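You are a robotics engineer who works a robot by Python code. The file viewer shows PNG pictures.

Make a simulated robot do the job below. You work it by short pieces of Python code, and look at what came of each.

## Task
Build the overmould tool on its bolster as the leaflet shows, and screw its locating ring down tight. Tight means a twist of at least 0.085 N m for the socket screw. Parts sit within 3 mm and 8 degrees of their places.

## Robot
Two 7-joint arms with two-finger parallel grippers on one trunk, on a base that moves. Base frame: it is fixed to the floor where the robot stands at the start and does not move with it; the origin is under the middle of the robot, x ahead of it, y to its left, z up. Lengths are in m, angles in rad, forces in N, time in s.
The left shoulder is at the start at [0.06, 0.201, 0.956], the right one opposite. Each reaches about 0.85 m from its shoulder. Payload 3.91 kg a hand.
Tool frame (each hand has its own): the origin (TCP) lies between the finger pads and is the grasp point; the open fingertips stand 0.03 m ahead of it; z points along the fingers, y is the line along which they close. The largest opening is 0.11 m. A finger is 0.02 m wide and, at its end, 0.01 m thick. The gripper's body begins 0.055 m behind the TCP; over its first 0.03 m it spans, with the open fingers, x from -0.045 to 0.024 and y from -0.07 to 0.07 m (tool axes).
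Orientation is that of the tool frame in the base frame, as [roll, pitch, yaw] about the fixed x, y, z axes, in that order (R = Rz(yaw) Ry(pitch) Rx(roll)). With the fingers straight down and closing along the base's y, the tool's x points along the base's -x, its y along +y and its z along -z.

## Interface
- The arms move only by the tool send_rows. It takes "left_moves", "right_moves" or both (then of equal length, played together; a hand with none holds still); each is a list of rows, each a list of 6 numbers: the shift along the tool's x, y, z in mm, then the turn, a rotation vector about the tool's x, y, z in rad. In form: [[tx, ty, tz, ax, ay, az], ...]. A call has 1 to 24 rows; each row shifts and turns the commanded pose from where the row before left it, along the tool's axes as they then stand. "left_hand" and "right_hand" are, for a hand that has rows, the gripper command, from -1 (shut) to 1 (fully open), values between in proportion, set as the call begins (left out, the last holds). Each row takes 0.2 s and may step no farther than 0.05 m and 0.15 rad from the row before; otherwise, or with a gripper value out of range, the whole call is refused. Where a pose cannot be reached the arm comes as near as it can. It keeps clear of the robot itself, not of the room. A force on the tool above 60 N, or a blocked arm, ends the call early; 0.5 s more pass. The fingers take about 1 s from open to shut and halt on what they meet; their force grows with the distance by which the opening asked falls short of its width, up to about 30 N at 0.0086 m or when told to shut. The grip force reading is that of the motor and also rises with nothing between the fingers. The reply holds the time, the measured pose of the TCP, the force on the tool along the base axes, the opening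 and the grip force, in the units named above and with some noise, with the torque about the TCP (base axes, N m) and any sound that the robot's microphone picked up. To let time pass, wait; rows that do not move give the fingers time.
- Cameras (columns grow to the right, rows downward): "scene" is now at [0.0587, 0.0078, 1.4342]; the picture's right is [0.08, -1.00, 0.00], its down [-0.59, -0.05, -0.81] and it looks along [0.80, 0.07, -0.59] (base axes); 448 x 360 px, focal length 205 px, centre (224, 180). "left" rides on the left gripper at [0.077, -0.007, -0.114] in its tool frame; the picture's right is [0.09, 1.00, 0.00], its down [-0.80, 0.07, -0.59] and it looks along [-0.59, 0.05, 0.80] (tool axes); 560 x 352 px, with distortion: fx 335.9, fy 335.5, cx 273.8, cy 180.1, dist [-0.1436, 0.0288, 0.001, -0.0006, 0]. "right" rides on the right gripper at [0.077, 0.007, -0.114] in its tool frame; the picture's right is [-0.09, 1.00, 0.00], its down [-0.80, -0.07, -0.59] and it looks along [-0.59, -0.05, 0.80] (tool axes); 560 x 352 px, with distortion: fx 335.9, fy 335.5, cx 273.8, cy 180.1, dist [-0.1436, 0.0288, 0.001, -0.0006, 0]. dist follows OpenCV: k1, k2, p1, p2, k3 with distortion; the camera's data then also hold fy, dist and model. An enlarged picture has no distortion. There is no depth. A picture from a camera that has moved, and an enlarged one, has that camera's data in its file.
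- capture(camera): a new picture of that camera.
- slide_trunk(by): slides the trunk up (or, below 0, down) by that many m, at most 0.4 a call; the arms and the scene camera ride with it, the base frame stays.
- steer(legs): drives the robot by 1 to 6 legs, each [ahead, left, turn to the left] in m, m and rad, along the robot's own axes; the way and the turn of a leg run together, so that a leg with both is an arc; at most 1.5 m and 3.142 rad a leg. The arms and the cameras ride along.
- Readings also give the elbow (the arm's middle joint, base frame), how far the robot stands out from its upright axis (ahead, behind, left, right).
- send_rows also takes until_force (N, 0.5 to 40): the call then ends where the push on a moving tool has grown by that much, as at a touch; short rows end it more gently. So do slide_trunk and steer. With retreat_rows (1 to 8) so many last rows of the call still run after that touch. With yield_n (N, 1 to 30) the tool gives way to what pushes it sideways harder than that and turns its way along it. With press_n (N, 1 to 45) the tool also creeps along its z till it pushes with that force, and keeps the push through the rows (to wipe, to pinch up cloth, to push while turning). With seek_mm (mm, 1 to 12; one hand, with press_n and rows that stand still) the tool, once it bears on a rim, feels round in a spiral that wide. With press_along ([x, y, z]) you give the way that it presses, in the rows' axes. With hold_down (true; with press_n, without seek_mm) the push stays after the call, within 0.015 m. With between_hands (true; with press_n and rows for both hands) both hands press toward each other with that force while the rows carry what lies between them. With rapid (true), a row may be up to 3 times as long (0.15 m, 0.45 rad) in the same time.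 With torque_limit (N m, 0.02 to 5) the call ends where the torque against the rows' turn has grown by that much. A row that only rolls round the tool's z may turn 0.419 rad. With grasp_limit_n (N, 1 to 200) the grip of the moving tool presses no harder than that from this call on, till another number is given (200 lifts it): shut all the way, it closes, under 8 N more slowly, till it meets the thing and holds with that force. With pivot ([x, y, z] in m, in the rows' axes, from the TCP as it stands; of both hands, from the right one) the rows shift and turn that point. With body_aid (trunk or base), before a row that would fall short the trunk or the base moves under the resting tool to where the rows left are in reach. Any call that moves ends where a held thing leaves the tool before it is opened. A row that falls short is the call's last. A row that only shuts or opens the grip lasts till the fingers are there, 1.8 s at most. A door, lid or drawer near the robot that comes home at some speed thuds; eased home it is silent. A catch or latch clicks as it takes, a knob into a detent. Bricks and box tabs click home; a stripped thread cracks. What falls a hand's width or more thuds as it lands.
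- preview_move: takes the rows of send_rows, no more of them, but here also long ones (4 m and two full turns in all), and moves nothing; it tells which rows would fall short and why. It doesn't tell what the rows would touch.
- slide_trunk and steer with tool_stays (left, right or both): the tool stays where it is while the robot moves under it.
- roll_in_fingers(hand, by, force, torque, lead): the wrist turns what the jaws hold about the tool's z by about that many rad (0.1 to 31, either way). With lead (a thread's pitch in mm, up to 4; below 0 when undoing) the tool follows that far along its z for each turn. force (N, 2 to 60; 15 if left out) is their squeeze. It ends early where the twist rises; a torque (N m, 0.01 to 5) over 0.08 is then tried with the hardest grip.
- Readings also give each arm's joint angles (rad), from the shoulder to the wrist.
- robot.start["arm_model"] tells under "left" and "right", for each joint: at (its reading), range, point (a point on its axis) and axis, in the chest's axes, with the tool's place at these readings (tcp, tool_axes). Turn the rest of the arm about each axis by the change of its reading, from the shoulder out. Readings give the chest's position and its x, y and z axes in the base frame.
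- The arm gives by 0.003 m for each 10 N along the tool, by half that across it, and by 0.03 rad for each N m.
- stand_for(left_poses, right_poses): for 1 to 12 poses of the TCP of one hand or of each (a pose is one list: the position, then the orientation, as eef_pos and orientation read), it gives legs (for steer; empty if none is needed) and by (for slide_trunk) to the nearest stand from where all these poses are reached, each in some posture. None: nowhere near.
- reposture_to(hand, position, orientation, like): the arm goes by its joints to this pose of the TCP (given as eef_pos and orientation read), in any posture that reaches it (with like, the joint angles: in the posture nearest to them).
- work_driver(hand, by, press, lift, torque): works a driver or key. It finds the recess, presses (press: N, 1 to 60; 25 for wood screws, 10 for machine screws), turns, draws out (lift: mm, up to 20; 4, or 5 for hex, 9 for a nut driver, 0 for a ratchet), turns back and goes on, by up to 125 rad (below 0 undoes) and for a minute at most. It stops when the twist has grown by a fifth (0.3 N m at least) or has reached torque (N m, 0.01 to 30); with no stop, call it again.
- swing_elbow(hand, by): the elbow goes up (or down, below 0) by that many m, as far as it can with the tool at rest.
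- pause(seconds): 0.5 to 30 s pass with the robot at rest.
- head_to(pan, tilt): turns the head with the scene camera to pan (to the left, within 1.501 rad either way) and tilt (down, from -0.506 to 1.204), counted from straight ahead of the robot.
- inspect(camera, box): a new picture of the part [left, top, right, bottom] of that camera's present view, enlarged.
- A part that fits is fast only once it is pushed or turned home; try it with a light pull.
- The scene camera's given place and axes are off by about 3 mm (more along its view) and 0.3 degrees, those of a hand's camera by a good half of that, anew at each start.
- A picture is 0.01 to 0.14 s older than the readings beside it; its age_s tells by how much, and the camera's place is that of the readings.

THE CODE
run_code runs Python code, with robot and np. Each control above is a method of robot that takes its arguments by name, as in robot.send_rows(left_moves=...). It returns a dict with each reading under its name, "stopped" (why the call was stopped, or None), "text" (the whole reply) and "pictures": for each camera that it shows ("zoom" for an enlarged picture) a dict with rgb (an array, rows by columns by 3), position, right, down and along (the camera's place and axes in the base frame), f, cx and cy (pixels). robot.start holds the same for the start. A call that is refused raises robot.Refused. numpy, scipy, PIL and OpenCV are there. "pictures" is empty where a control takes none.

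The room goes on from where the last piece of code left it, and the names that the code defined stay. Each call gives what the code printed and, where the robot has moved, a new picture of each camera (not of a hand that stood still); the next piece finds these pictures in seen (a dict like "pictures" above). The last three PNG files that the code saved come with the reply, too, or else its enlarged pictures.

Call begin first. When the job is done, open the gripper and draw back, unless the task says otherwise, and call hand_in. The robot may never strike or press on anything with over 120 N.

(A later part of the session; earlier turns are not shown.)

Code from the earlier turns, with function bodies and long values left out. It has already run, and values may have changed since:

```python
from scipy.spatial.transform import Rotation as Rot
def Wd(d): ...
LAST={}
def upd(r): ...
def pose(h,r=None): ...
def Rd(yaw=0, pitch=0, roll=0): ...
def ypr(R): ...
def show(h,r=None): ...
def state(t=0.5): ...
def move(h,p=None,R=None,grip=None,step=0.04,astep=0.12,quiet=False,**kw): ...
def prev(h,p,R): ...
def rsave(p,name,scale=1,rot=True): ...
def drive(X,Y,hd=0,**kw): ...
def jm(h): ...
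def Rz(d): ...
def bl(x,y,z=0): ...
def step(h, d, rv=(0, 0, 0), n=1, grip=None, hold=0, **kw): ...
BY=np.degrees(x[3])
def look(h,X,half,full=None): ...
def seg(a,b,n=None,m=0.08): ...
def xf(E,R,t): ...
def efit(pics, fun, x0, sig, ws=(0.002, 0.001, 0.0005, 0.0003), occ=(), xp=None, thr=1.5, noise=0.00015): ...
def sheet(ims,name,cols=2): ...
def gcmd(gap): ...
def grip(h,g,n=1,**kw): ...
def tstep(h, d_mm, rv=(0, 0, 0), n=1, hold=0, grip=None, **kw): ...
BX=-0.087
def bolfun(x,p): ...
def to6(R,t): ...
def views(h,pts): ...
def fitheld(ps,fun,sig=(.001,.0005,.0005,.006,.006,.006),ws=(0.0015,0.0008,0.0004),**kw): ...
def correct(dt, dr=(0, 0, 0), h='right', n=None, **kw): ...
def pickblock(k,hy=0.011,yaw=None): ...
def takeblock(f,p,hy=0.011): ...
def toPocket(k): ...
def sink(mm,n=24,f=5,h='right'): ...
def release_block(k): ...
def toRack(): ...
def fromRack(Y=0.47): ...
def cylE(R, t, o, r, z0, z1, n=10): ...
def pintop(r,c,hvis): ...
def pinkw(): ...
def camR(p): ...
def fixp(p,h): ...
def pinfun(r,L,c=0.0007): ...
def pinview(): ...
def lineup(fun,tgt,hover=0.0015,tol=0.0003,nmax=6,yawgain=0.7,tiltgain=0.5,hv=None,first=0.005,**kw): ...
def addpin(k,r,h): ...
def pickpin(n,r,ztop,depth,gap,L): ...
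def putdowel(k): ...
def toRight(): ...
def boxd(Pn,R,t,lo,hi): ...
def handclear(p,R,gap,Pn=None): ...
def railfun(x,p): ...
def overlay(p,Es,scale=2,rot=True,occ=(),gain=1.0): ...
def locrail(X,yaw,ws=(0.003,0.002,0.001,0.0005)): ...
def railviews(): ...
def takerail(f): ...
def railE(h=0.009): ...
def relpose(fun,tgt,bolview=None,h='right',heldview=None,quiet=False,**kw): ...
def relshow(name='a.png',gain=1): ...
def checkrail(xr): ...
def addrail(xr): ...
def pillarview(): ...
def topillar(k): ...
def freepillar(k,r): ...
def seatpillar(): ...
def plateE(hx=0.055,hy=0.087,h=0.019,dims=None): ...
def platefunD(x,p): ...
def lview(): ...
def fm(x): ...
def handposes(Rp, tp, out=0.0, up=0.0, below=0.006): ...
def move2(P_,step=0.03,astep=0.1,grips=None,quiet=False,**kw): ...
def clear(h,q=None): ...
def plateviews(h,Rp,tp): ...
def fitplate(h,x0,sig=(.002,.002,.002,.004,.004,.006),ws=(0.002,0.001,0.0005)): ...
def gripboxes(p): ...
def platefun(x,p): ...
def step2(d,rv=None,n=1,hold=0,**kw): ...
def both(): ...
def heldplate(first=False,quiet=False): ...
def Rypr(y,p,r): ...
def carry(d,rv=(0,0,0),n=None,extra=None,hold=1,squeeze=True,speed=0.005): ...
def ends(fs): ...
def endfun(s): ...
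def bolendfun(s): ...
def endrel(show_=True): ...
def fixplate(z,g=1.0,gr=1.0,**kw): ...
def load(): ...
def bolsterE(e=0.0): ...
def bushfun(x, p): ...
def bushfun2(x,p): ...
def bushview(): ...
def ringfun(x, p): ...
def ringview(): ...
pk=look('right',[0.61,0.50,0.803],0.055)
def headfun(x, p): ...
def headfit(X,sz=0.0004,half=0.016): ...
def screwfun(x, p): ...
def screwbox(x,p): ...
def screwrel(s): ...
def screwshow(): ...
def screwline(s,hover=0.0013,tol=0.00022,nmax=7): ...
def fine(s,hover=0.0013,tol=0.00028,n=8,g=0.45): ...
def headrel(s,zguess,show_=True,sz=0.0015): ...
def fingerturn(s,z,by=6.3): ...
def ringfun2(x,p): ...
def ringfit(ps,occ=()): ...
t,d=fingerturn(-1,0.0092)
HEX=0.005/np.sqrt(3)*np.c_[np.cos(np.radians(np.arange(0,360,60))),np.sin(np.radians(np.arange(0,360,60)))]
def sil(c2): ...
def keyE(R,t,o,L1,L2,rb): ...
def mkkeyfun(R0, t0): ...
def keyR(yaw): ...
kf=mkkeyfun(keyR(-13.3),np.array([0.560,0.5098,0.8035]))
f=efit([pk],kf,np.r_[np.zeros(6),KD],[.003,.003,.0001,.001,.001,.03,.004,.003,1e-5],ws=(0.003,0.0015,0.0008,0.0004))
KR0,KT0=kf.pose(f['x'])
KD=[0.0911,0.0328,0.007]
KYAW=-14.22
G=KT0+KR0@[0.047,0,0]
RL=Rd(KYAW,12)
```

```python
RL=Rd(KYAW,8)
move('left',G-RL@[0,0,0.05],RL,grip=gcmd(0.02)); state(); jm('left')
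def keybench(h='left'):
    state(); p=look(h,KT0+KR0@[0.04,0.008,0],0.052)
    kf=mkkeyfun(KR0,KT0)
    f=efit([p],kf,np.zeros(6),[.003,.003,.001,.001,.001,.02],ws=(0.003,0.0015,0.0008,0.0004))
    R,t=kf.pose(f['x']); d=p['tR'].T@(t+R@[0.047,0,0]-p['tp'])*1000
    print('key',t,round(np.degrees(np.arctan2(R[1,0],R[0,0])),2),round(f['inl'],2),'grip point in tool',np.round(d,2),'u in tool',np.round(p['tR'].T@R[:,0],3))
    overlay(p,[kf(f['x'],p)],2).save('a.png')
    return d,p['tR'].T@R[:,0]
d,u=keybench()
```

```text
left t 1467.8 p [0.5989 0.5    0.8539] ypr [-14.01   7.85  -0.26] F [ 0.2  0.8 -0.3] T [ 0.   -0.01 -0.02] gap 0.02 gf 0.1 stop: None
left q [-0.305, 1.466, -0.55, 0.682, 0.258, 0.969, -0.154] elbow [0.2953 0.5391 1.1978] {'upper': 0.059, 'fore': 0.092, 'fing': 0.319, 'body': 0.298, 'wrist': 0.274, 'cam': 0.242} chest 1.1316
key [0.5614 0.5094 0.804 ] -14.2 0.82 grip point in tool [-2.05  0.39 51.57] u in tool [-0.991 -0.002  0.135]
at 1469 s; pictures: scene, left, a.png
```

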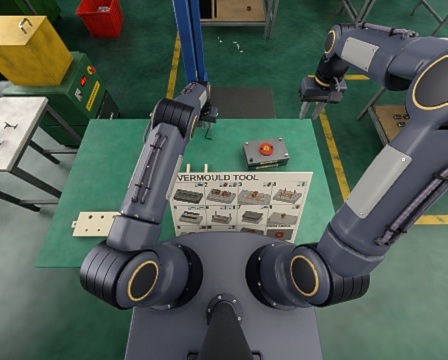

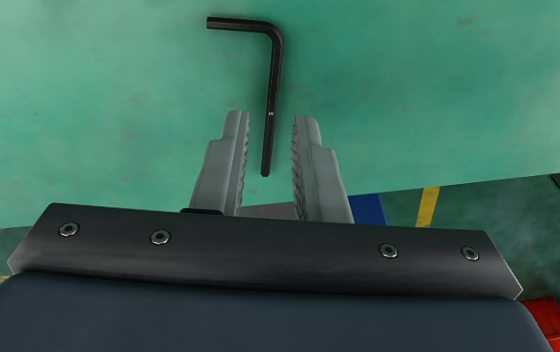

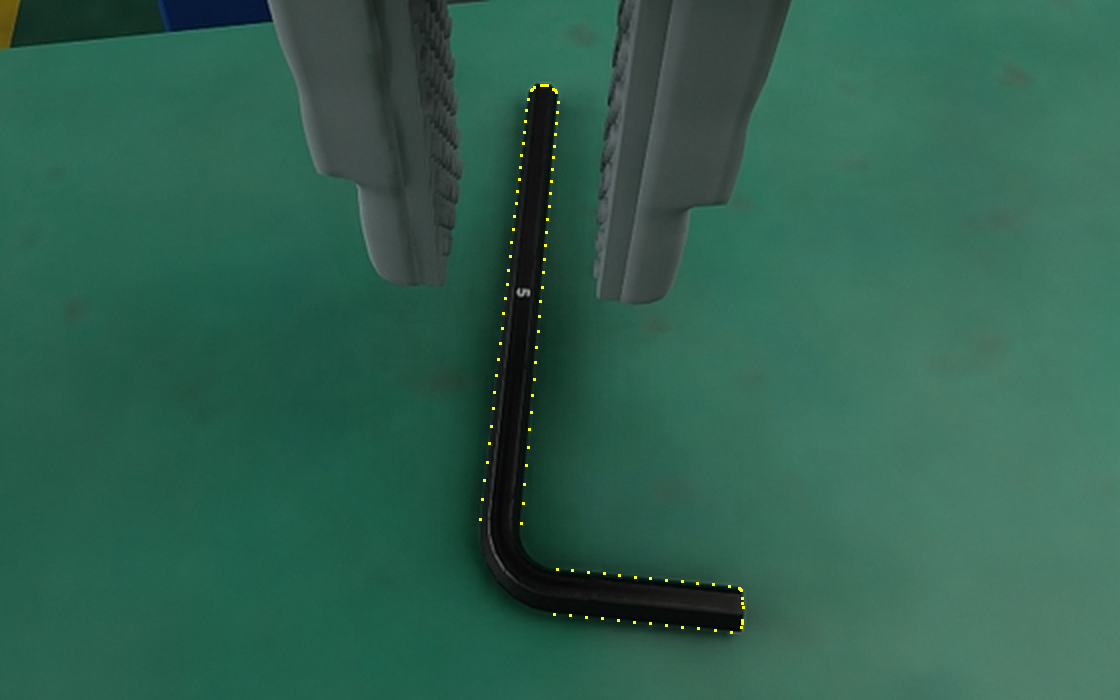

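```python
tstep('left',[d[0],d[1],d[2]-34],n=4)
d,u=keybench(); jm('left')
r=tstep('left',[d[0]*0.5,d[1]*0.8,d[2]-27.5],n=16,until_force=2.5); state(); show('left')
d,u=keybench(); jm('left')
r=upd(robot.pause(seconds=0.8)); print(Wd(r['left_mean force']))
```

```text
key [0.5607 0.5096 0.8042] -14.29 0.75 grip point in tool [ 0.13  1.05 33.75] u in tool [-0.991 -0.002  0.135]
left q [-0.281, 1.518, -0.548, 0.616, 0.255, 0.976, -0.143] elbow [0.2948 0.5421 1.1813] {'upper': 0.044, 'fore': 0.076, 'fing': 0.322, 'body': 0.297, 'wrist': 0.276, 'cam': 0.243} chest 1.1316
left t 1474.6 p [0.6026 0.4999 0.8306] ypr [-14.01   7.85  -0.26] F [ 0.1 -0.1  0.3] T [ 0.01  0.01 -0.01] gap 0.02 gf 0.0 stop: None
key [0.5613 0.5094 0.8033] -14.23 0.8 grip point in tool [ 0.24 -0.83 27.61] u in tool [-0.991 -0.002  0.136]
left q [-0.271, 1.534, -0.546, 0.597, 0.255, 0.976, -0.143] elbow [0.2952 0.5426 1.1721] {'upper': 0.04, 'fore': 0.071, 'fing': 0.322, 'body': 0.297, 'wrist': 0.277, 'cam': 0.241} chest 1.1316
[ 0.1258 -0.0327 -0.11  ]
at 1476 s; pictures: scene, left, a.png
```

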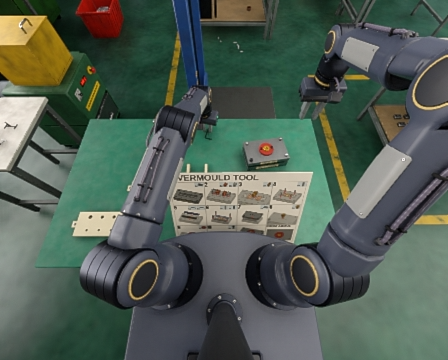

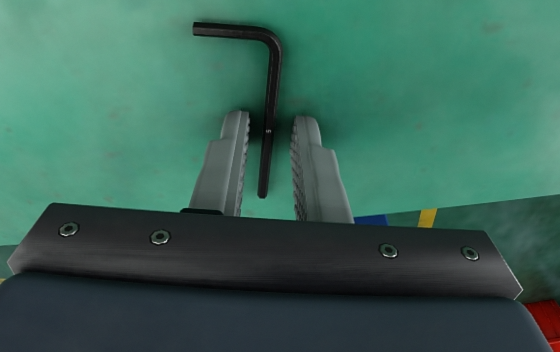

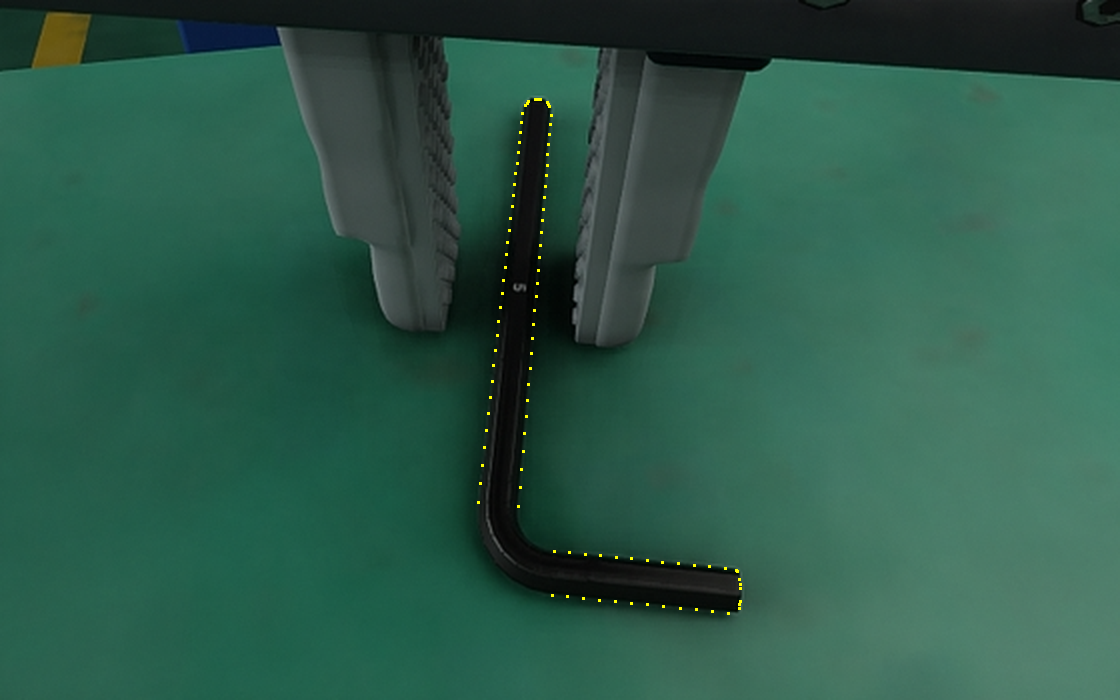

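```python
z0=pose('left')[0][2]
r=tstep('left',[0,-0.4,2.0],n=8,until_force=2.0); state(); show('left')
r2=upd(robot.pause(seconds=0.6)); F=Wd(r2['left_mean force']); print(F, (z0-pose('left')[0][2])*1000)
if F[2]>0.8:
    tstep('left',[0,0,-(0.4+0.3*F[2])],n=2)
    r2=upd(robot.pause(seconds=0.6)); print(Wd(r2['left_mean force']))
d,u=keybench()
LPICK=pose('left')
grip('left',-1)
d,u=keybench()
```

```text
left t 1478.4 p [0.6027 0.5    0.8305] ypr [-14.01   7.85  -0.26] F [-0.6 -0.7 -0.9] T [-0.02 -0.04  0.01] gap 0.02 gf 0.0 stop: None
[ 0.4005  0.0979 -0.33  ] -0.19999999999997797
key [0.5607 0.5094 0.8039] -14.29 0.77 grip point in tool [-0.37 -0.38 27.74] u in tool [-0.991 -0.003  0.136]
left t 1480.8 p [0.6023 0.4995 0.8307] ypr [-14.07   7.79  -0.26] F [-0.3  0.5  0.2] T [-0.03  0.04 -0.01] gap 0.0048 gf 30.2 stop: None
key [0.5613 0.5101 0.8042] -14.65 0.92 grip point in tool [-0.36  0.12 27.58] u in tool [-0.991 -0.009  0.135]
at 1481 s; pictures: scene, left, a.png
```

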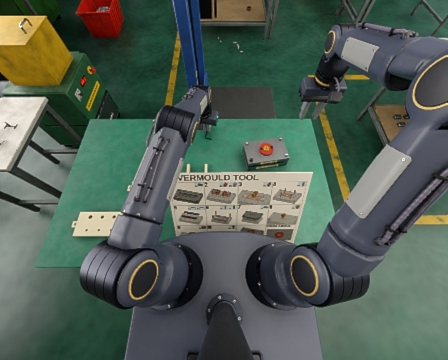

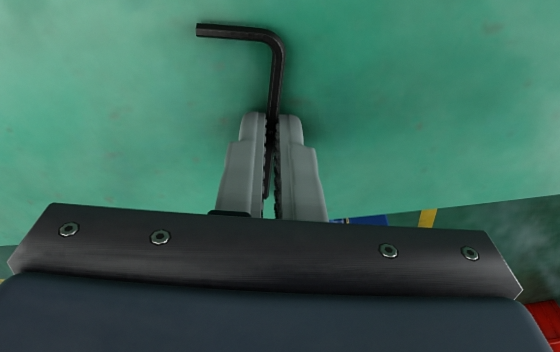

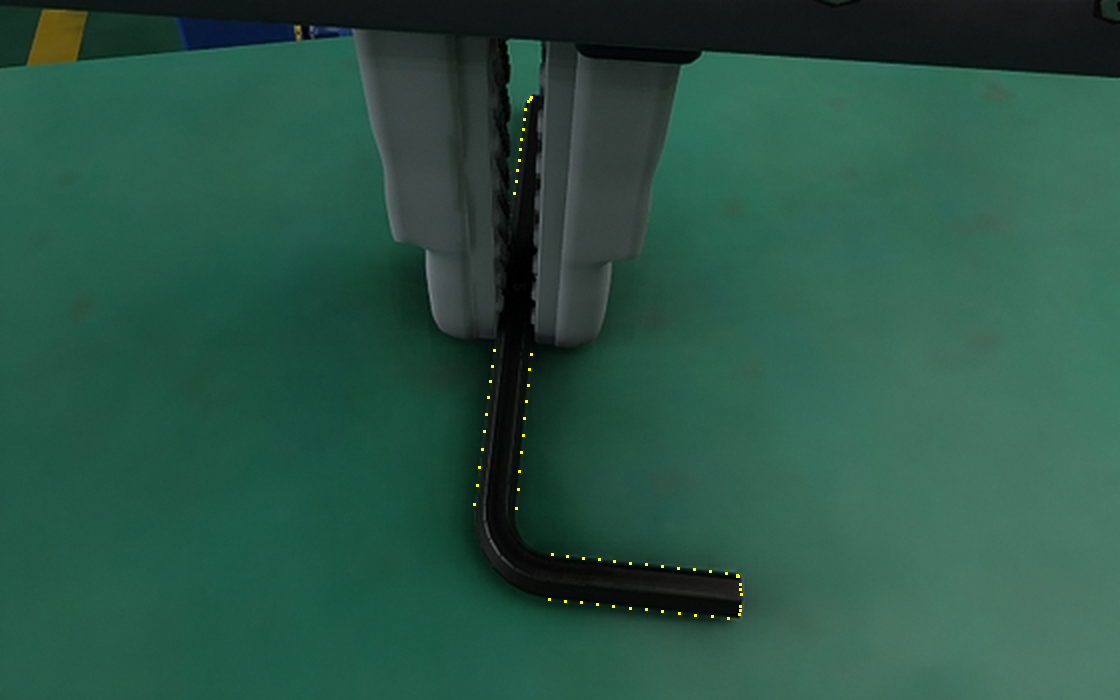

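```python
LPICK=pose('left')
KH={}
def keyheld(h,ps=None,sig=(.001,.001,.001,.03,.03,.03),ws=(0.002,0.001,0.0005),cen=(0.04,0.008,0),half=0.052,name='a.png'):
    state(); pp,R=pose(h); Rk,tk=KH[h]
    ps=ps or [look(h,pp+R@(tk+Rk@np.array(cen)),half)]
    p=ps[0]; kf=mkkeyfun(p['tR']@Rk,p['tp']+p['tR']@tk)
    f=efit(ps,kf,np.zeros(6),sig,ws=ws); Rw,tw=kf.pose(f['x'])
    Rk2,tk2=p['tR'].T@Rw,p['tR'].T@(tw-p['tp'])
    print('key origin in tool',np.round(tk2*1000,2),'tip',np.round((tk2+Rk2[:,0]*KD[0])*1000,2),'u',np.round(Rk2[:,0],3),'v',np.round(Rk2[:,1],3),'inl',round(f['inl'],2),f['n'])
    if name: sheet([overlay(q,[kf(f['x'],q)],2 if len(ps)==1 else 1.5) for q in ps],name,len(ps))
    return Rk2,tk2
uu=np.array([-0.991,-0.009,0.135]); uu/=np.linalg.norm(uu); nn=np.array([0.135,0,0.991]); nn-=uu*(uu@nn); nn/=np.linalg.norm(nn)
KH['left']=(np.c_[uu,np.cross(nn,uu),nn],np.array([-0.00036,0.00012,0.02758])-0.047*uu)
step('left',[0,0,0.012],n=6); state(); show('left')
_=keyheld('left')
step('left',[-0.02,0,0.05],n=5); state(); show('left')
KH['left']=keyheld('left')
```

```text
left t 1483.3 p [0.6051 0.501  0.8424] ypr [-14.07   7.79  -0.26] F [ 0.2  0.4 -0.3] T [-0.    0.03  0.  ] gap 0.0048 gf 30.1 stop: None
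key origin in tool [46.14  0.33 21.74] tip [-44.15  -0.14  33.8 ] u [-0.991 -0.005  0.132] v [ 0.007 -1.     0.011] inl 0.82 65
left t 1485.7 p [0.583  0.4998 0.8931] ypr [-14.07   7.79  -0.26] F [ 0.5 -0.1 -0.8] T [ 0.02 -0.01  0.  ] gap 0.0048 gf 29.9 stop: None
key origin in tool [46.19  0.37 21.59] tip [-44.09  -0.14  33.77] u [-0.991 -0.006  0.134] v [ 0.007 -1.     0.009] inl 1.0 65
at 1486 s; pictures: scene, left, a.png
```

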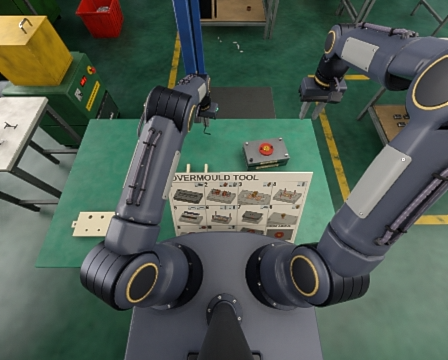

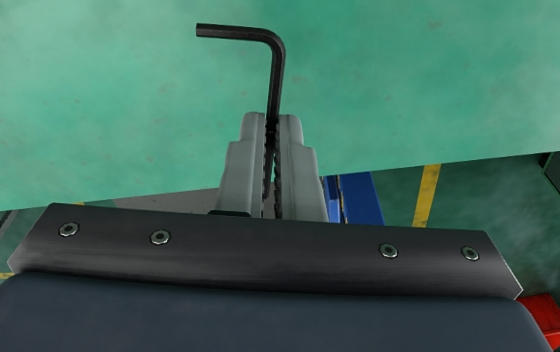

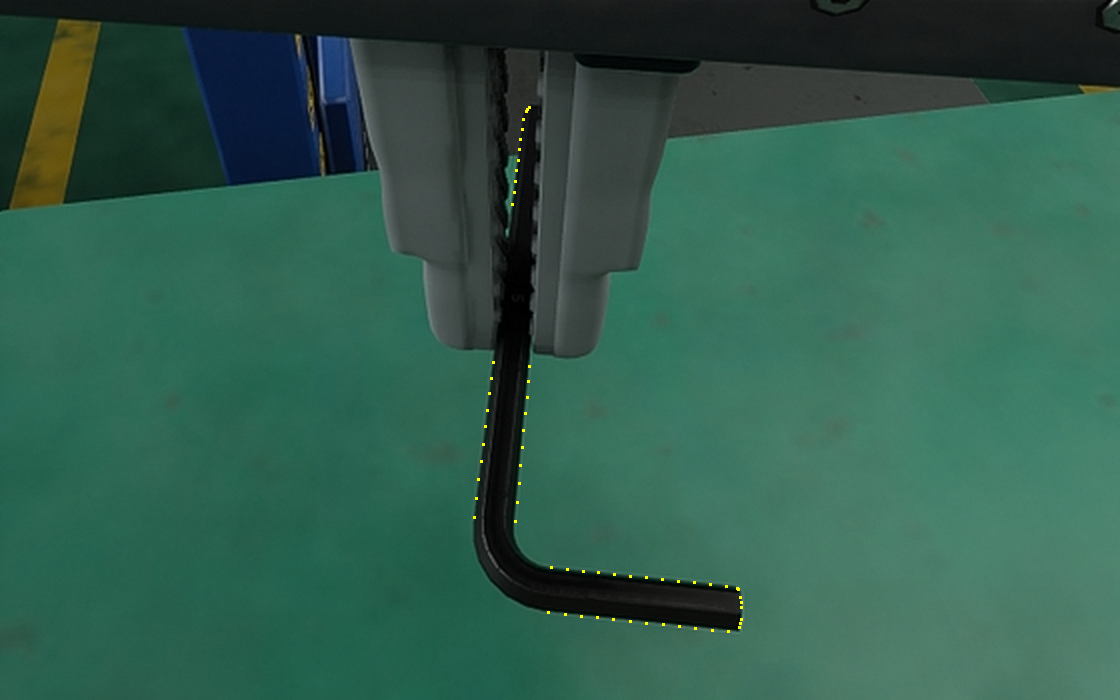

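```python
def keyframe(phi,yaw=0):
    u=np.array([0,np.sin(np.radians(phi)),-np.cos(np.radians(phi))]); v=np.array([1.,0,0]); return Rz(yaw)@np.c_[u,v,np.cross(u,v)]
def handfor(KHh,Rk,tk):
    R=Rk@KHh[0].T; return tk-R@KHh[1],R
KHR=(np.array([[0,-1,0],[0,0,-1],[1,0,0.]]),np.array([0,0,0.003]))   # columns u,v,n in the right tool
print(np.linalg.det(KHR[0]))
HO=(keyframe(42),np.array([0.47,0.42,0.98]))
pl,Rl=handfor(KH['left'],*HO); pr,Rr=handfor(KHR,*HO)
print(pl,ypr(Rl),pr,ypr(Rr))
move('left',[0.50,0.52,0.99],Rd(0,0)); jm('left')
prev('left',pl,Rl); prev('right',pr-Rr@[0,0,0.07],Rr)
print(handclear(pl,Rl,0.005),handclear(pr,Rr,0.03))
```

```text
1.0
[0.4699 0.4692 0.9666] [ 90.5091 -40.3146  -0.1653] [0.47   0.418  0.9822] [ 0. -0. 42.]
left t 1487.5 p [0.5009 0.5206 0.9912] ypr [ 0.14 -0.23  0.15] F [ 0.4 -0.9 -0.1] T [0.03 0.   0.  ] gap 0.0048 gf 30.1 stop: None
left q [-0.539, 1.051, -0.637, 1.173, 0.22, 1.093, 0.065] elbow [0.2238 0.5376 1.3375] {'upper': 0.156, 'fore': 0.185, 'fing': 0.257, 'body': 0.237, 'wrist': 0.224, 'cam': 0.164} chest 1.1315
every row is in reach
every row is in reach
{'fing': np.float64(0.22), 'body': np.float64(0.167), 'wrist': np.float64(0.186), 'cam': np.float64(0.202)} {'fing': np.float64(0.227), 'body': np.float64(0.208), 'wrist': np.float64(0.188), 'cam': np.float64(0.133)}
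at 1487 s; pictures: scene, left
```

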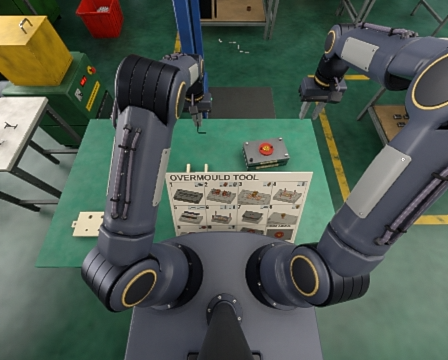

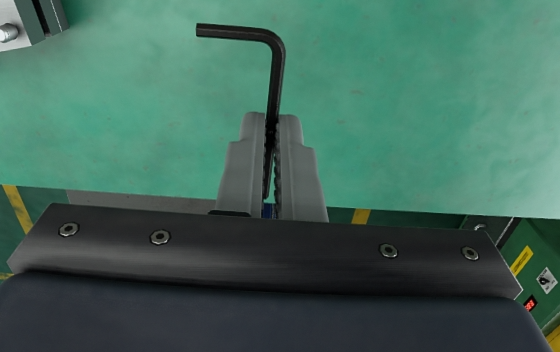

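```python
move('left',[0.48,0.50,0.98],Rd(50,-15),astep=0.08); jm('left')
assert min(clear('left').values())>0.05
move('left',pl,Rl,astep=0.08); jm('left')
move('right',pr-Rr@[0,0,0.16],Rd(0,0,25),grip=gcmd(0.022)); jm('right')
assert min(clear('right').values())>0.05
move('right',pr-Rr@[0,0,0.07],Rr); jm('right')
KH['left']=keyheld('left')
```

```text
left t 1490.2 p [0.4801 0.4995 0.979 ] ypr [ 50.1  -14.78  -0.26] F [ 0.6 -0.4  0.1] T [0.   0.   0.01] gap 0.0048 gf 30.4 stop: None
left q [-0.513, 1.105, -0.709, 1.143, 0.518, 1.257, 0.768] elbow [0.2351 0.5325 1.3248] {'upper': 0.147, 'fore': 0.176, 'fing': 0.232, 'body': 0.184, 'wrist': 0.202, 'cam': 0.172} chest 1.1319
left t 1492.9 p [0.4695 0.4687 0.9668] ypr [ 90.45 -40.11   0.21] F [-0.2 -0.1  0.1] T [-0.   -0.02 -0.02] gap 0.0048 gf 30.0 stop: None
left q [-0.37, 1.011, -0.564, 1.407, 0.993, 1.059, 0.998] elbow [0.2394 0.5848 1.337 ] {'upper': 0.151, 'fore': 0.148, 'fing': 0.218, 'body': 0.166, 'wrist': 0.186, 'cam': 0.201} chest 1.1327
right t 1494.4 p [0.4686 0.3126 1.1022] ypr [ 0.02 -0.23 24.84] F [-0.1 -0.1  0. ] T [ 0.   -0.01  0.  ] gap 0.0218 gf 0.1 stop: None
right q [-0.14, 0.674, -0.03, 1.29, 0.11, 1.173, 0.073] elbow [0.1796 0.155  1.3924] {'upper': 0.183, 'fore': 0.234, 'fing': 0.224, 'body': 0.214, 'wrist': 0.226, 'cam': 0.17} chest 1.1327
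right t 1495.9 p [0.4727 0.3705 1.0339] ypr [ 0.14  0.34 42.38] F [ 0.4 -0.   0. ] T [-0.    0.03 -0.01] gap 0.0218 gf 0.2 stop: None
right q [0.024, 0.826, 0.145, 1.382, 0.353, 0.937, -0.147] elbow [0.218  0.1357 1.3459] {'upper': 0.16, 'fore': 0.174, 'fing': 0.227, 'body': 0.209, 'wrist': 0.191, 'cam': 0.135} chest 1.1327
key origin in tool [46.15  0.33 21.79] tip [-44.16  -0.16  33.73] u [-0.991 -0.005  0.131] v [ 0.006 -1.     0.006] inl 0.8 64
at 1496 s; pictures: scene, right, left, a.png
```

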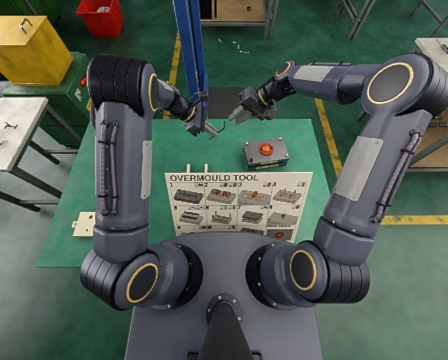

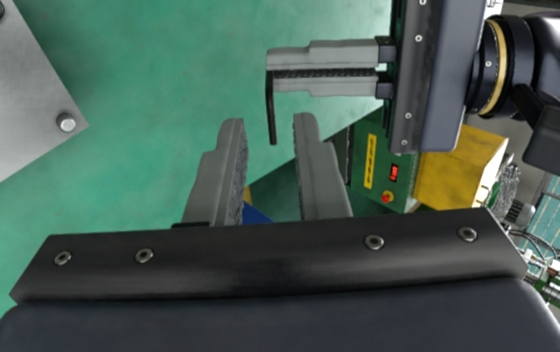

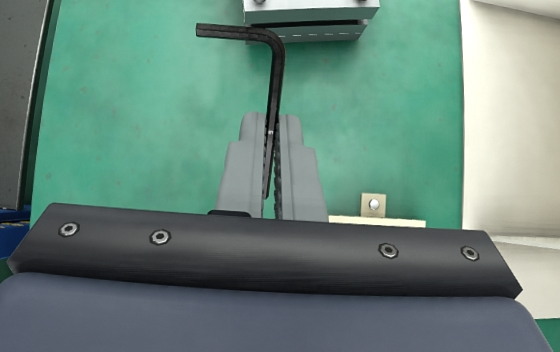

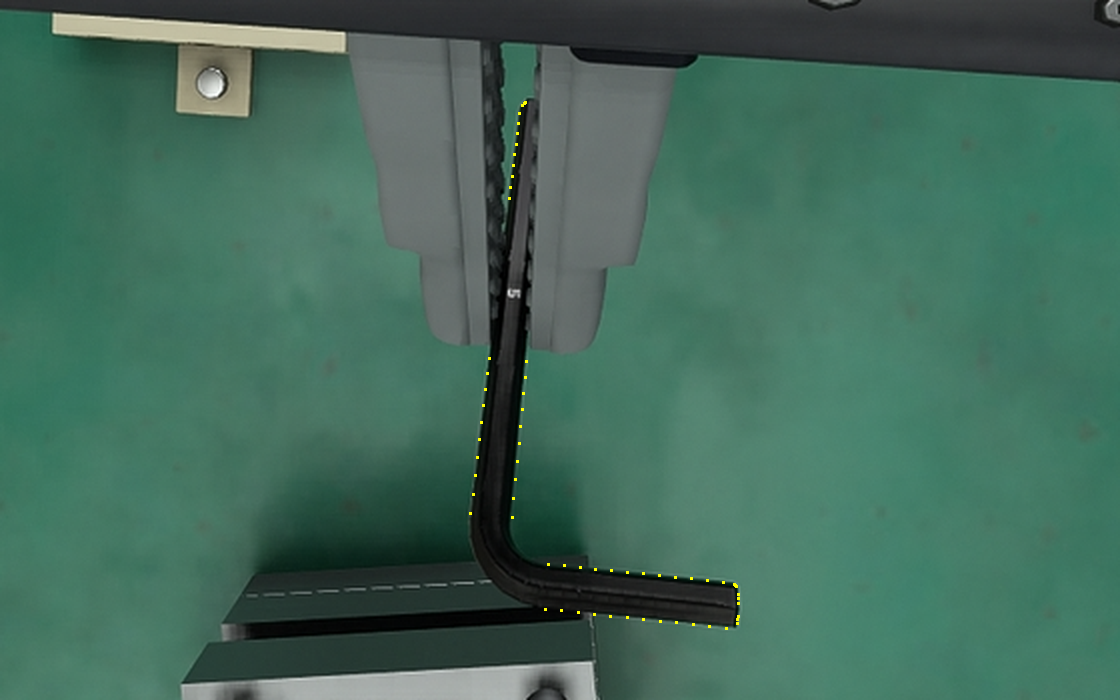

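```python
def keyfromleft():
    state(); pl_,Rl_=pose('left'); pr_,Rr_=pose('right')
    Rk=Rl_@KH['left'][0]; tk=pl_+Rl_@KH['left'][1]
    KH['right']=(Rr_.T@Rk,Rr_.T@(tk-pr_)); print('by arms: origin',np.round(KH['right'][1]*1000,2),'u',np.round(KH['right'][0][:,0],3),'v',np.round(KH['right'][0][:,1],3))
def keyerr(Kh):
    # tool-frame step that brings the key to its wanted place
    dR=Kh[0]@KHR[0].T; rv=Rot.from_matrix(dR).as_rotvec(degrees=True); dt=(Kh[1]-dR@KHR[1])*1000
    print('step',np.round(dt,2),np.round(rv,2)); return dt,rv
keyfromleft()
K=keyheld('right',sig=(.001,.002,.001,.008,.008,.008),ws=(0.003,0.0015,0.0007),half=0.035); dt,rv=keyerr(K)
tstep('right',dt-[0,0,33],rv=rv,n=5)
keyfromleft()
K=keyheld('right',sig=(.001,.002,.001,.008,.008,.008),ws=(0.003,0.0015,0.0007),half=0.035); dt,rv=keyerr(K)
```

```text
by arms: origin [ 2.51 -1.28 74.32] u [0.001 0.001 1.   ] v [-1.    -0.013  0.001]
key origin in tool [ 1.94 -0.65 75.32] tip [  2.26  -0.92 166.42] u [ 0.004 -0.003  1.   ] v [-1.    -0.018  0.003] inl 0.75 68
step [ 1.93 -0.64 72.32] [0.17 0.2  1.01]
by arms: origin [-2.28 -0.3  34.53] u [-0.002  0.008  1.   ] v [-1.     0.001 -0.002]
key origin in tool [-2.03  0.24 36.07] tip [ -1.72   0.76 127.17] u [0.003 0.006 1.   ] v [-1.    -0.003  0.003] inl 0.74 68
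step [-2.04  0.23 33.07] [-0.33  0.2   0.15]
at 1500 s; pictures: scene, right, a.png
```

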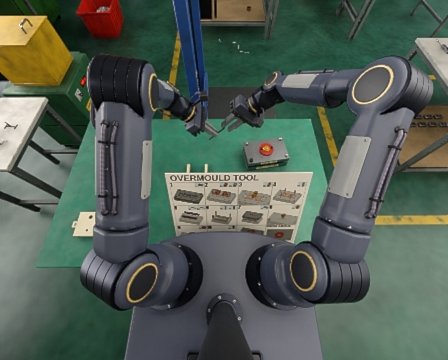

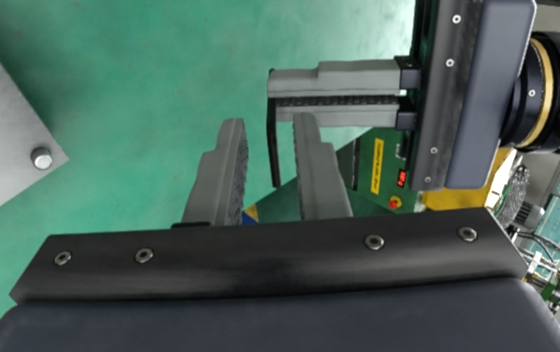

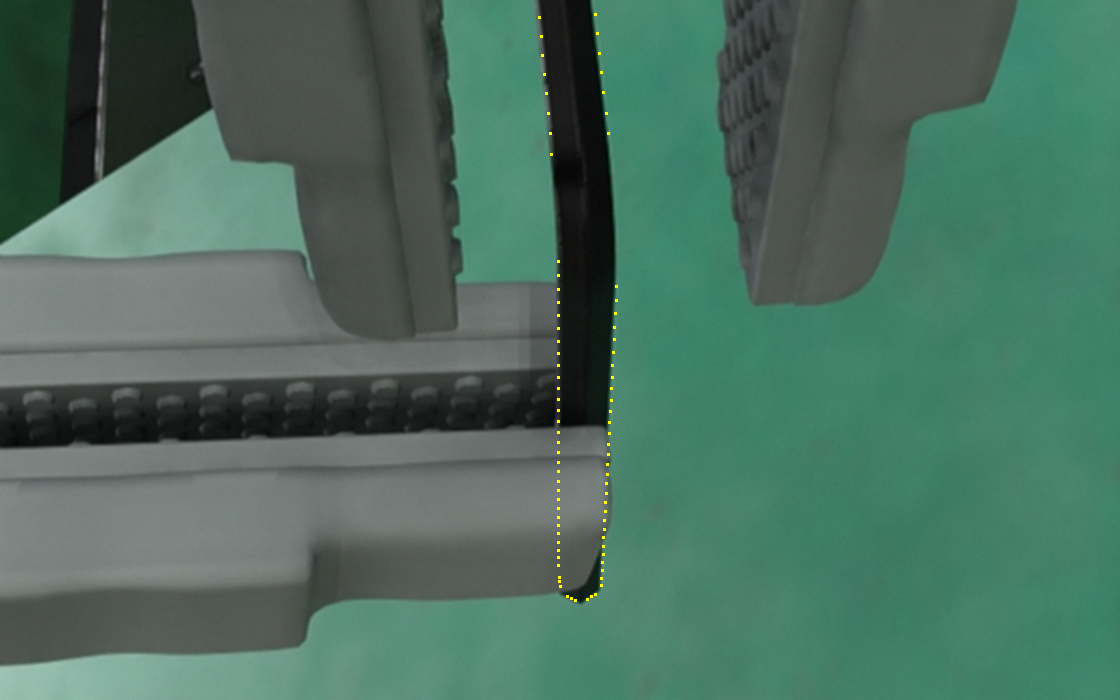

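```python
KHR=(KHR[0],np.array([0,0,0.0045]))
dt,rv=keyerr(K)
r=tstep('right',dt-[0,0,0.7],rv=rv*0.5,n=10,until_force=4); print(r['stopped'])
keyfromleft(); show('right'); show('left')
K=keyheld('right',sig=(.001,.002,.001,.008,.008,.008),ws=(0.003,0.0015,0.0007),half=0.04,cen=(0.025,0.008,0)); dt,rv=keyerr(K)
pp,R=pose('left'); pL=look('left',pp+R@(KH['left'][1]+KH['left'][0]@[0.02,0.005,0]),0.03); rsave(pL,'b.png',scale=2)
```

```text
step [-2.05  0.22 31.57] [-0.33  0.2   0.15]
None
by arms: origin [-0.38  0.34  3.64] u [-0.003  0.008  1.   ] v [-1.     0.009 -0.004]
right t 1502.8 p [0.47   0.4169 0.9805] ypr [-0.61 -0.69 41.97] F [-0.1  0.6  0.6] T [0.01 0.02 0.  ] gap 0.0218 gf 0.1 stop: None
left t 1502.8 p [0.4706 0.469  0.965 ] ypr [ 90.27 -40.05   0.21] F [-0.4  0.7  0.4] T [ 0.05 -0.02 -0.01] gap 0.0048 gf 30.1 stop: None
key origin in tool [-0.44  0.21  5.28] tip [-0.35  0.65 96.38] u [0.001 0.005 1.   ] v [-1.     0.004  0.001] inl 0.61 76
step [-0.45  0.19  0.78] [-0.28  0.06 -0.25]
at 1503 s; pictures: scene, right, a.png, b.png
```

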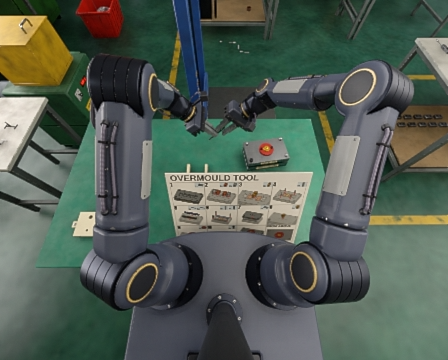

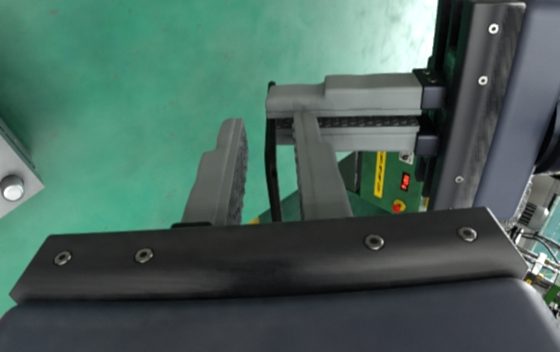

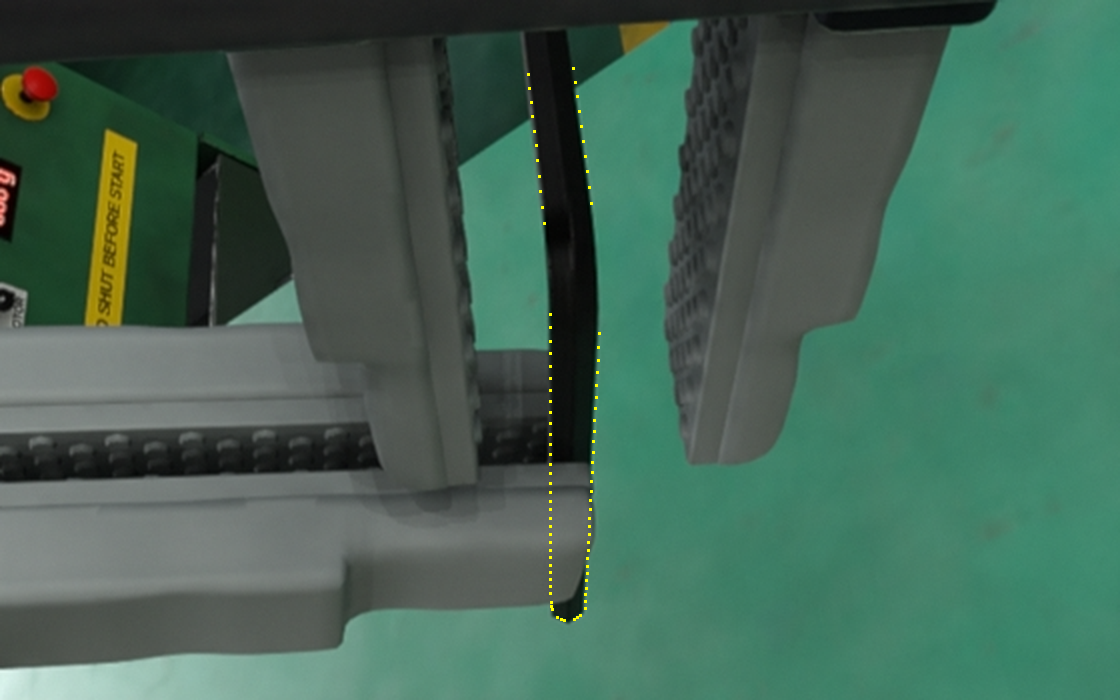

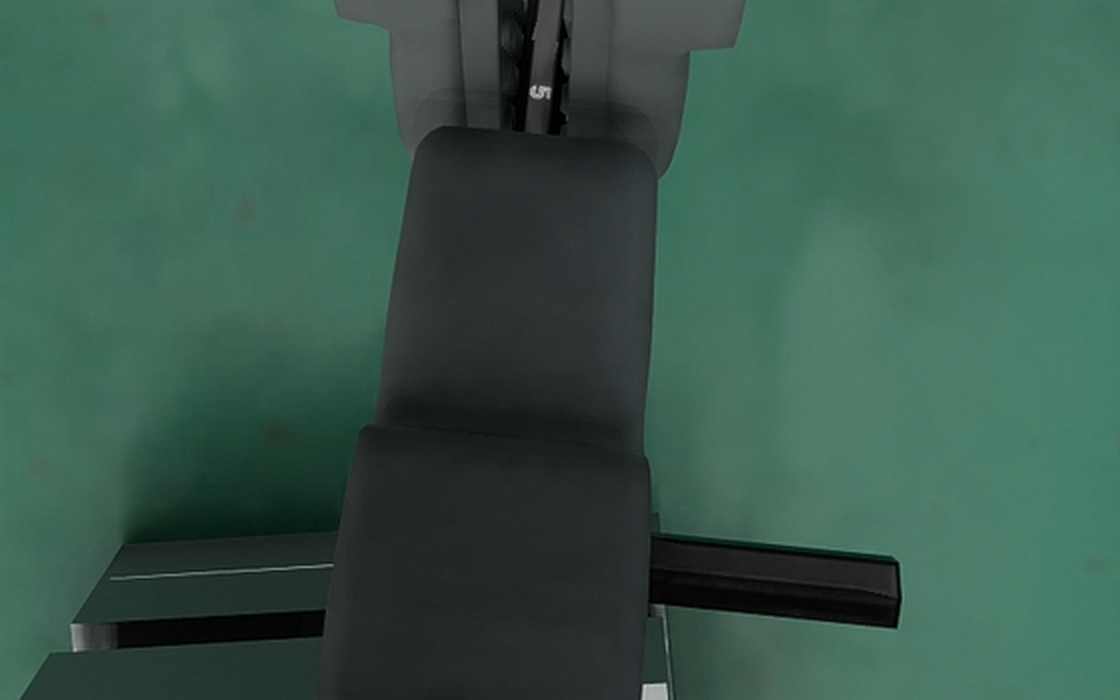

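```python
grip('right',-1,grasp_limit_n=200); show('left')
assert 0.002<LAST['right_finger_gap']<0.006 and LAST['right_grasp_force']>25
HOL=pose('left'); HOR=pose('right')
grip('left',gcmd(0.022))
tstep('left',[0,0,-30],n=4); state(); show('right')
KH['right']=K
KH['right']=keyheld('right',sig=(.001,.001,.001,.02,.02,.02),ws=(0.002,0.001,0.0005),half=0.04,cen=(0.025,0.008,0))
```

```text
right t 1504.7 p [0.4701 0.4169 0.9809] ypr [-0.66 -0.86 42.2 ] F [ 0.4 -0.  -0.6] T [0.04 0.01 0.02] gap 0.0047 gf 30.1 stop: None
left t 1504.7 p [0.4706 0.4688 0.965 ] ypr [ 90.27 -40.05   0.15] F [-0.1  0.8 -0.3] T [-0.02  0.   -0.01] gap 0.0048 gf 29.7 stop: None
left t 1506.5 p [0.4687 0.4698 0.9656] ypr [ 90.27 -40.05   0.21] F [-0.3  0.3  0.3] T [-0.01 -0.    0.01] gap 0.0217 gf 0.0 stop: None
right t 1508.3 p [0.4701 0.4169 0.9809] ypr [-0.66 -0.86 42.2 ] F [-0.2 -0.2  0.3] T [ 0.01  0.04 -0.04] gap 0.0047 gf 30.2 stop: None
key origin in tool [-0.7   0.12  5.6 ] tip [-0.46 -0.31 96.69] u [ 0.003 -0.005  1.   ] v [-1.    -0.012  0.003] inl 0.67 51
at 1509 s; pictures: scene, right, left, a.png
```

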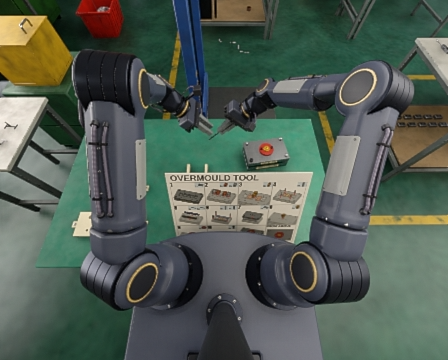

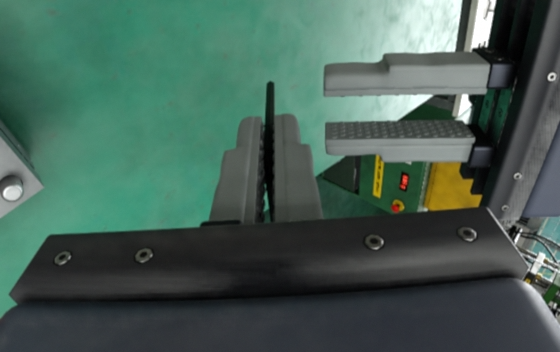

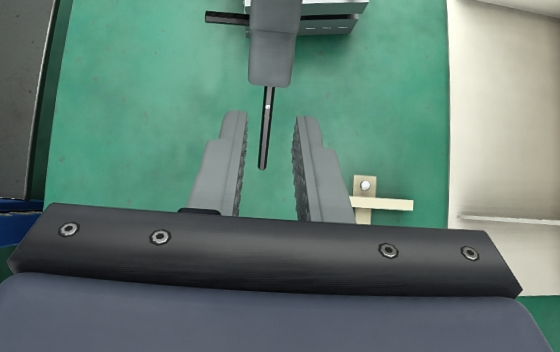

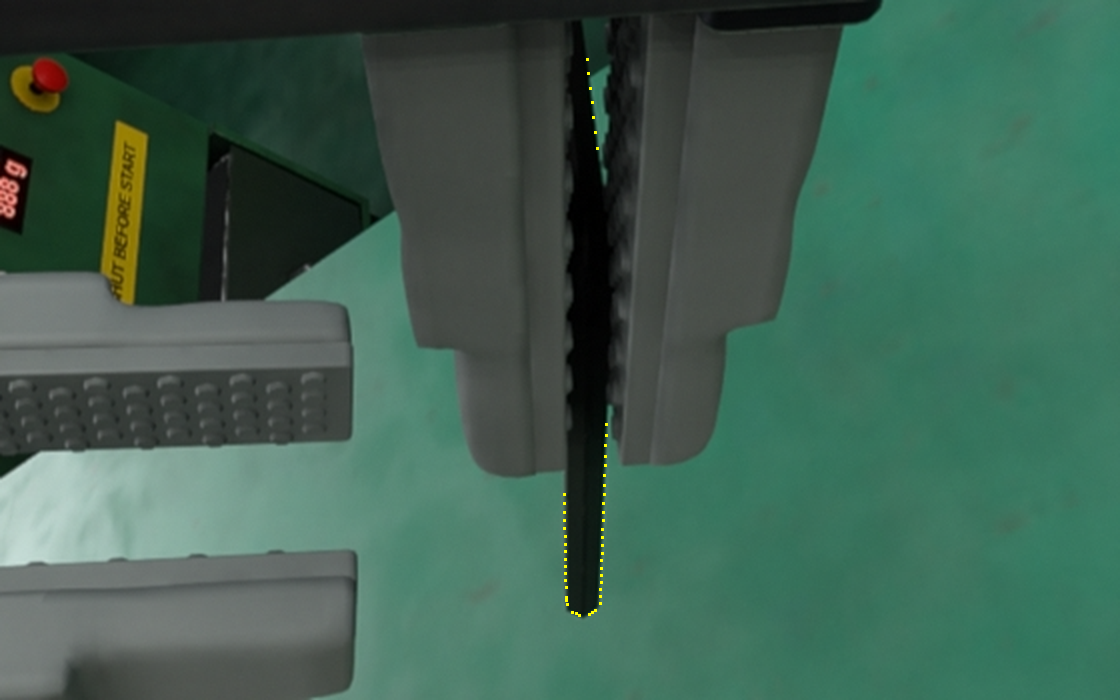

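```python
state(); pp,R=pose('right'); Kc=pp+R@(KH['right'][1]+KH['right'][0]@[0.045,0.008,0])
pR=look('right',pp+R@[0,0,0.06],0.025); pL=look('left',Kc,0.058)
occR=gripboxes(pR)
kf=mkkeyfun(pR['tR']@KH['right'][0],pR['tp']+pR['tR']@KH['right'][1])
fl=efit([pL],kf,np.zeros(6),[.002,.002,.002,.02,.02,.02],ws=(0.003,0.0015,0.0007,0.0004),occ=occR)
Rw,tw=kf.pose(fl['x']); print('left cam: origin',R.T@(tw-pp)*1000,'tip',R.T@(tw+Rw[:,0]*KD[0]-pp)*1000,'u',R.T@Rw[:,0],fl['inl'])
fr_=efit([pR],kf,np.zeros(6),[.0005,.0005,.0005,.01,.01,.01],ws=(0.0015,0.0007,0.0004))
Rw,tw=kf.pose(fr_['x']); print('right cam: origin',R.T@(tw-pp)*1000,'tip',R.T@(tw+Rw[:,0]*KD[0]-pp)*1000,'u',R.T@Rw[:,0],fr_['inl'])
sheet([overlay(pL,[kf(fl['x'],pL)],1.5,occ=occR),overlay(pR,[kf(fr_['x'],pR)],1.5)],'a.png',2)
tstep('left',[0,0,-110],n=4); state(); show('left'); jm('left')
```

```text
left cam: origin [-0.0281  0.902   3.1247] tip [-0.0786  1.7653 94.2206] u [-0.0006  0.0095  1.    ] 0.8076923076923077
right cam: origin [-0.7656  0.0116  5.904 ] tip [-0.4846 -0.1924 97.0034] u [ 0.0031 -0.0022  1.    ] 0.8461538461538461
left t 1511.1 p [0.4682 0.5595 1.0736] ypr [ 90.39 -39.99   0.26] F [-0.4 -0.1  0.9] T [ 0.02 -0.   -0.01] gap 0.0217 gf 0.1 stop: None
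left q [-0.33, 0.792, -0.677, 1.34, 0.838, 1.328, 1.08] elbow [0.1986 0.6309 1.3827] {'upper': 0.177, 'fore': 0.217, 'fing': 0.206, 'body': 0.174, 'wrist': 0.218, 'cam': 0.221} chest 1.1321
at 1511 s; pictures: scene, left, a.png
```

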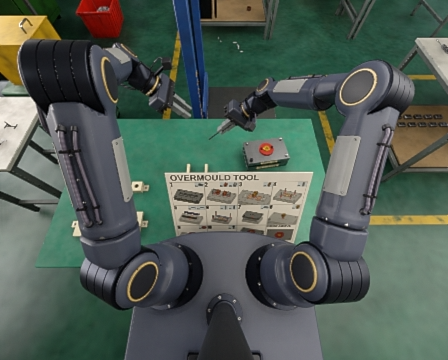

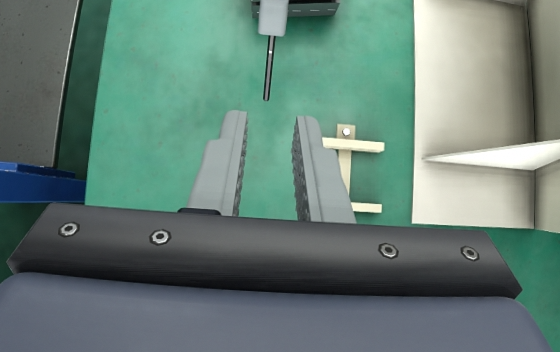

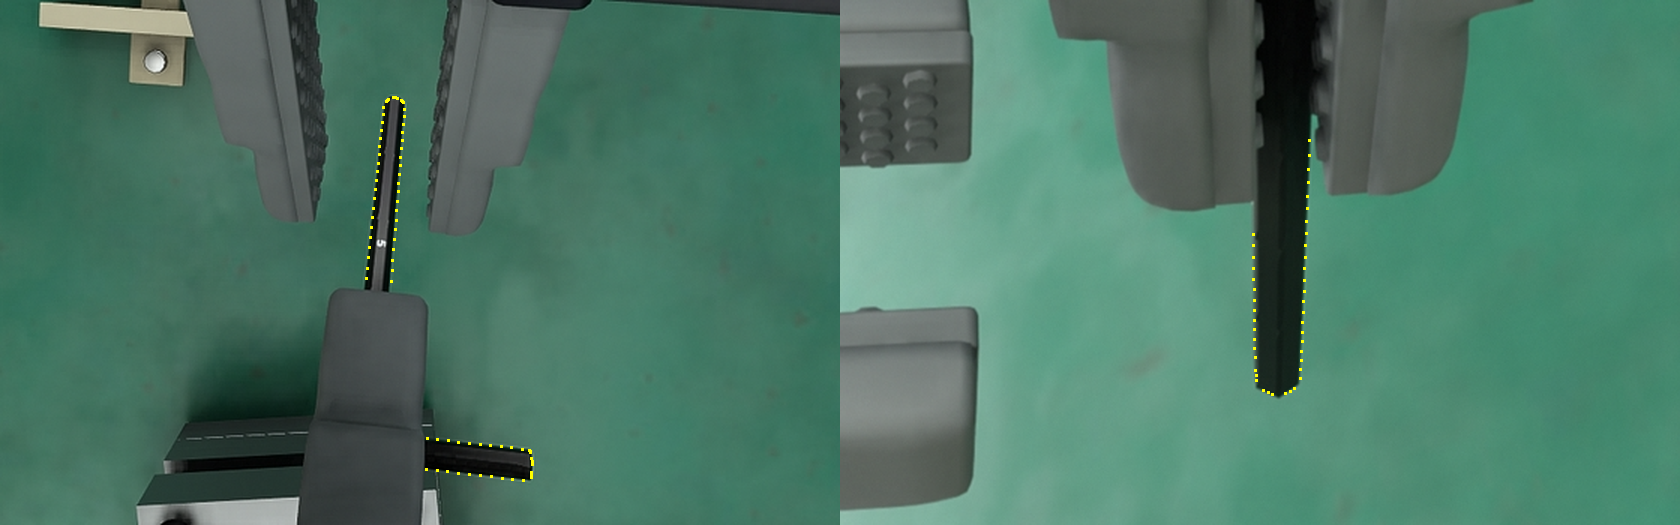

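```python
KH['right']=(KHR[0].copy(),np.array([0,0,0.0044]))
TIP=np.array([0,0,0.0955])
move('left',[0.47,0.66,1.08],Rd(30,0),grip=1); jm('left')
move('left',[0.49,0.64,1.04],Rd(-60,15)); jm('left')
prev('left',[0.50,0.54,0.96],Rd(-95,52))
move('right',[0.47,0.34,1.04],Rd(0,0,15),quiet=True)
c=bl(0,0.022,0.04+0.0082)
move('right',[c[0],c[1],c[2]+0.0955+0.025],Rd(BY,0)); state(); jm('right')
```

```text
left t 1513.6 p [0.4713 0.6591 1.0791] ypr [30.05  0.17 -0.38] F [-0.6 -0.7 -0.4] T [-0.03 -0.02  0.03] gap 0.11 gf 0.0 stop: None
left q [-0.471, 0.768, -0.782, 1.286, 0.183, 1.203, 0.33] elbow [0.1802 0.6044 1.3956] {'upper': 0.184, 'fore': 0.24, 'fing': 0.23, 'body': 0.224, 'wrist': 0.237, 'cam': 0.177} chest 1.1321
left t 1517.0 p [0.4887 0.6427 1.0404] ypr [-60.02  14.9   -0.03] F [-0.6  0.6  0. ] T [-0.   -0.02  0.03] gap 0.11 gf 0.0 stop: None
left q [-0.115, 0.684, -0.271, 1.37, 0.072, 0.962, -1.19] elbow [0.1852 0.6899 1.3855] {'upper': 0.185, 'fore': 0.224, 'fing': 0.185, 'body': 0.185, 'wrist': 0.216, 'cam': 0.22} chest 1.1322
every row is in reach
right t 1519.3 p [0.448  0.2658 0.9996] ypr [9.65 0.17 0.15] F [-0.3  0.8 -0.4] T [ 0.01  0.02 -0.02] gap 0.0047 gf 29.6 stop: None
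right q [-0.318, 0.78, -0.267, 1.463, -0.19, 0.963, 0.063] elbow [0.1981 0.2081 1.3835] {'upper': 0.176, 'fore': 0.185, 'fing': 0.203, 'body': 0.176, 'wrist': 0.171, 'cam': 0.113} chest 1.1322
at 1520 s; pictures: scene, right, left
```

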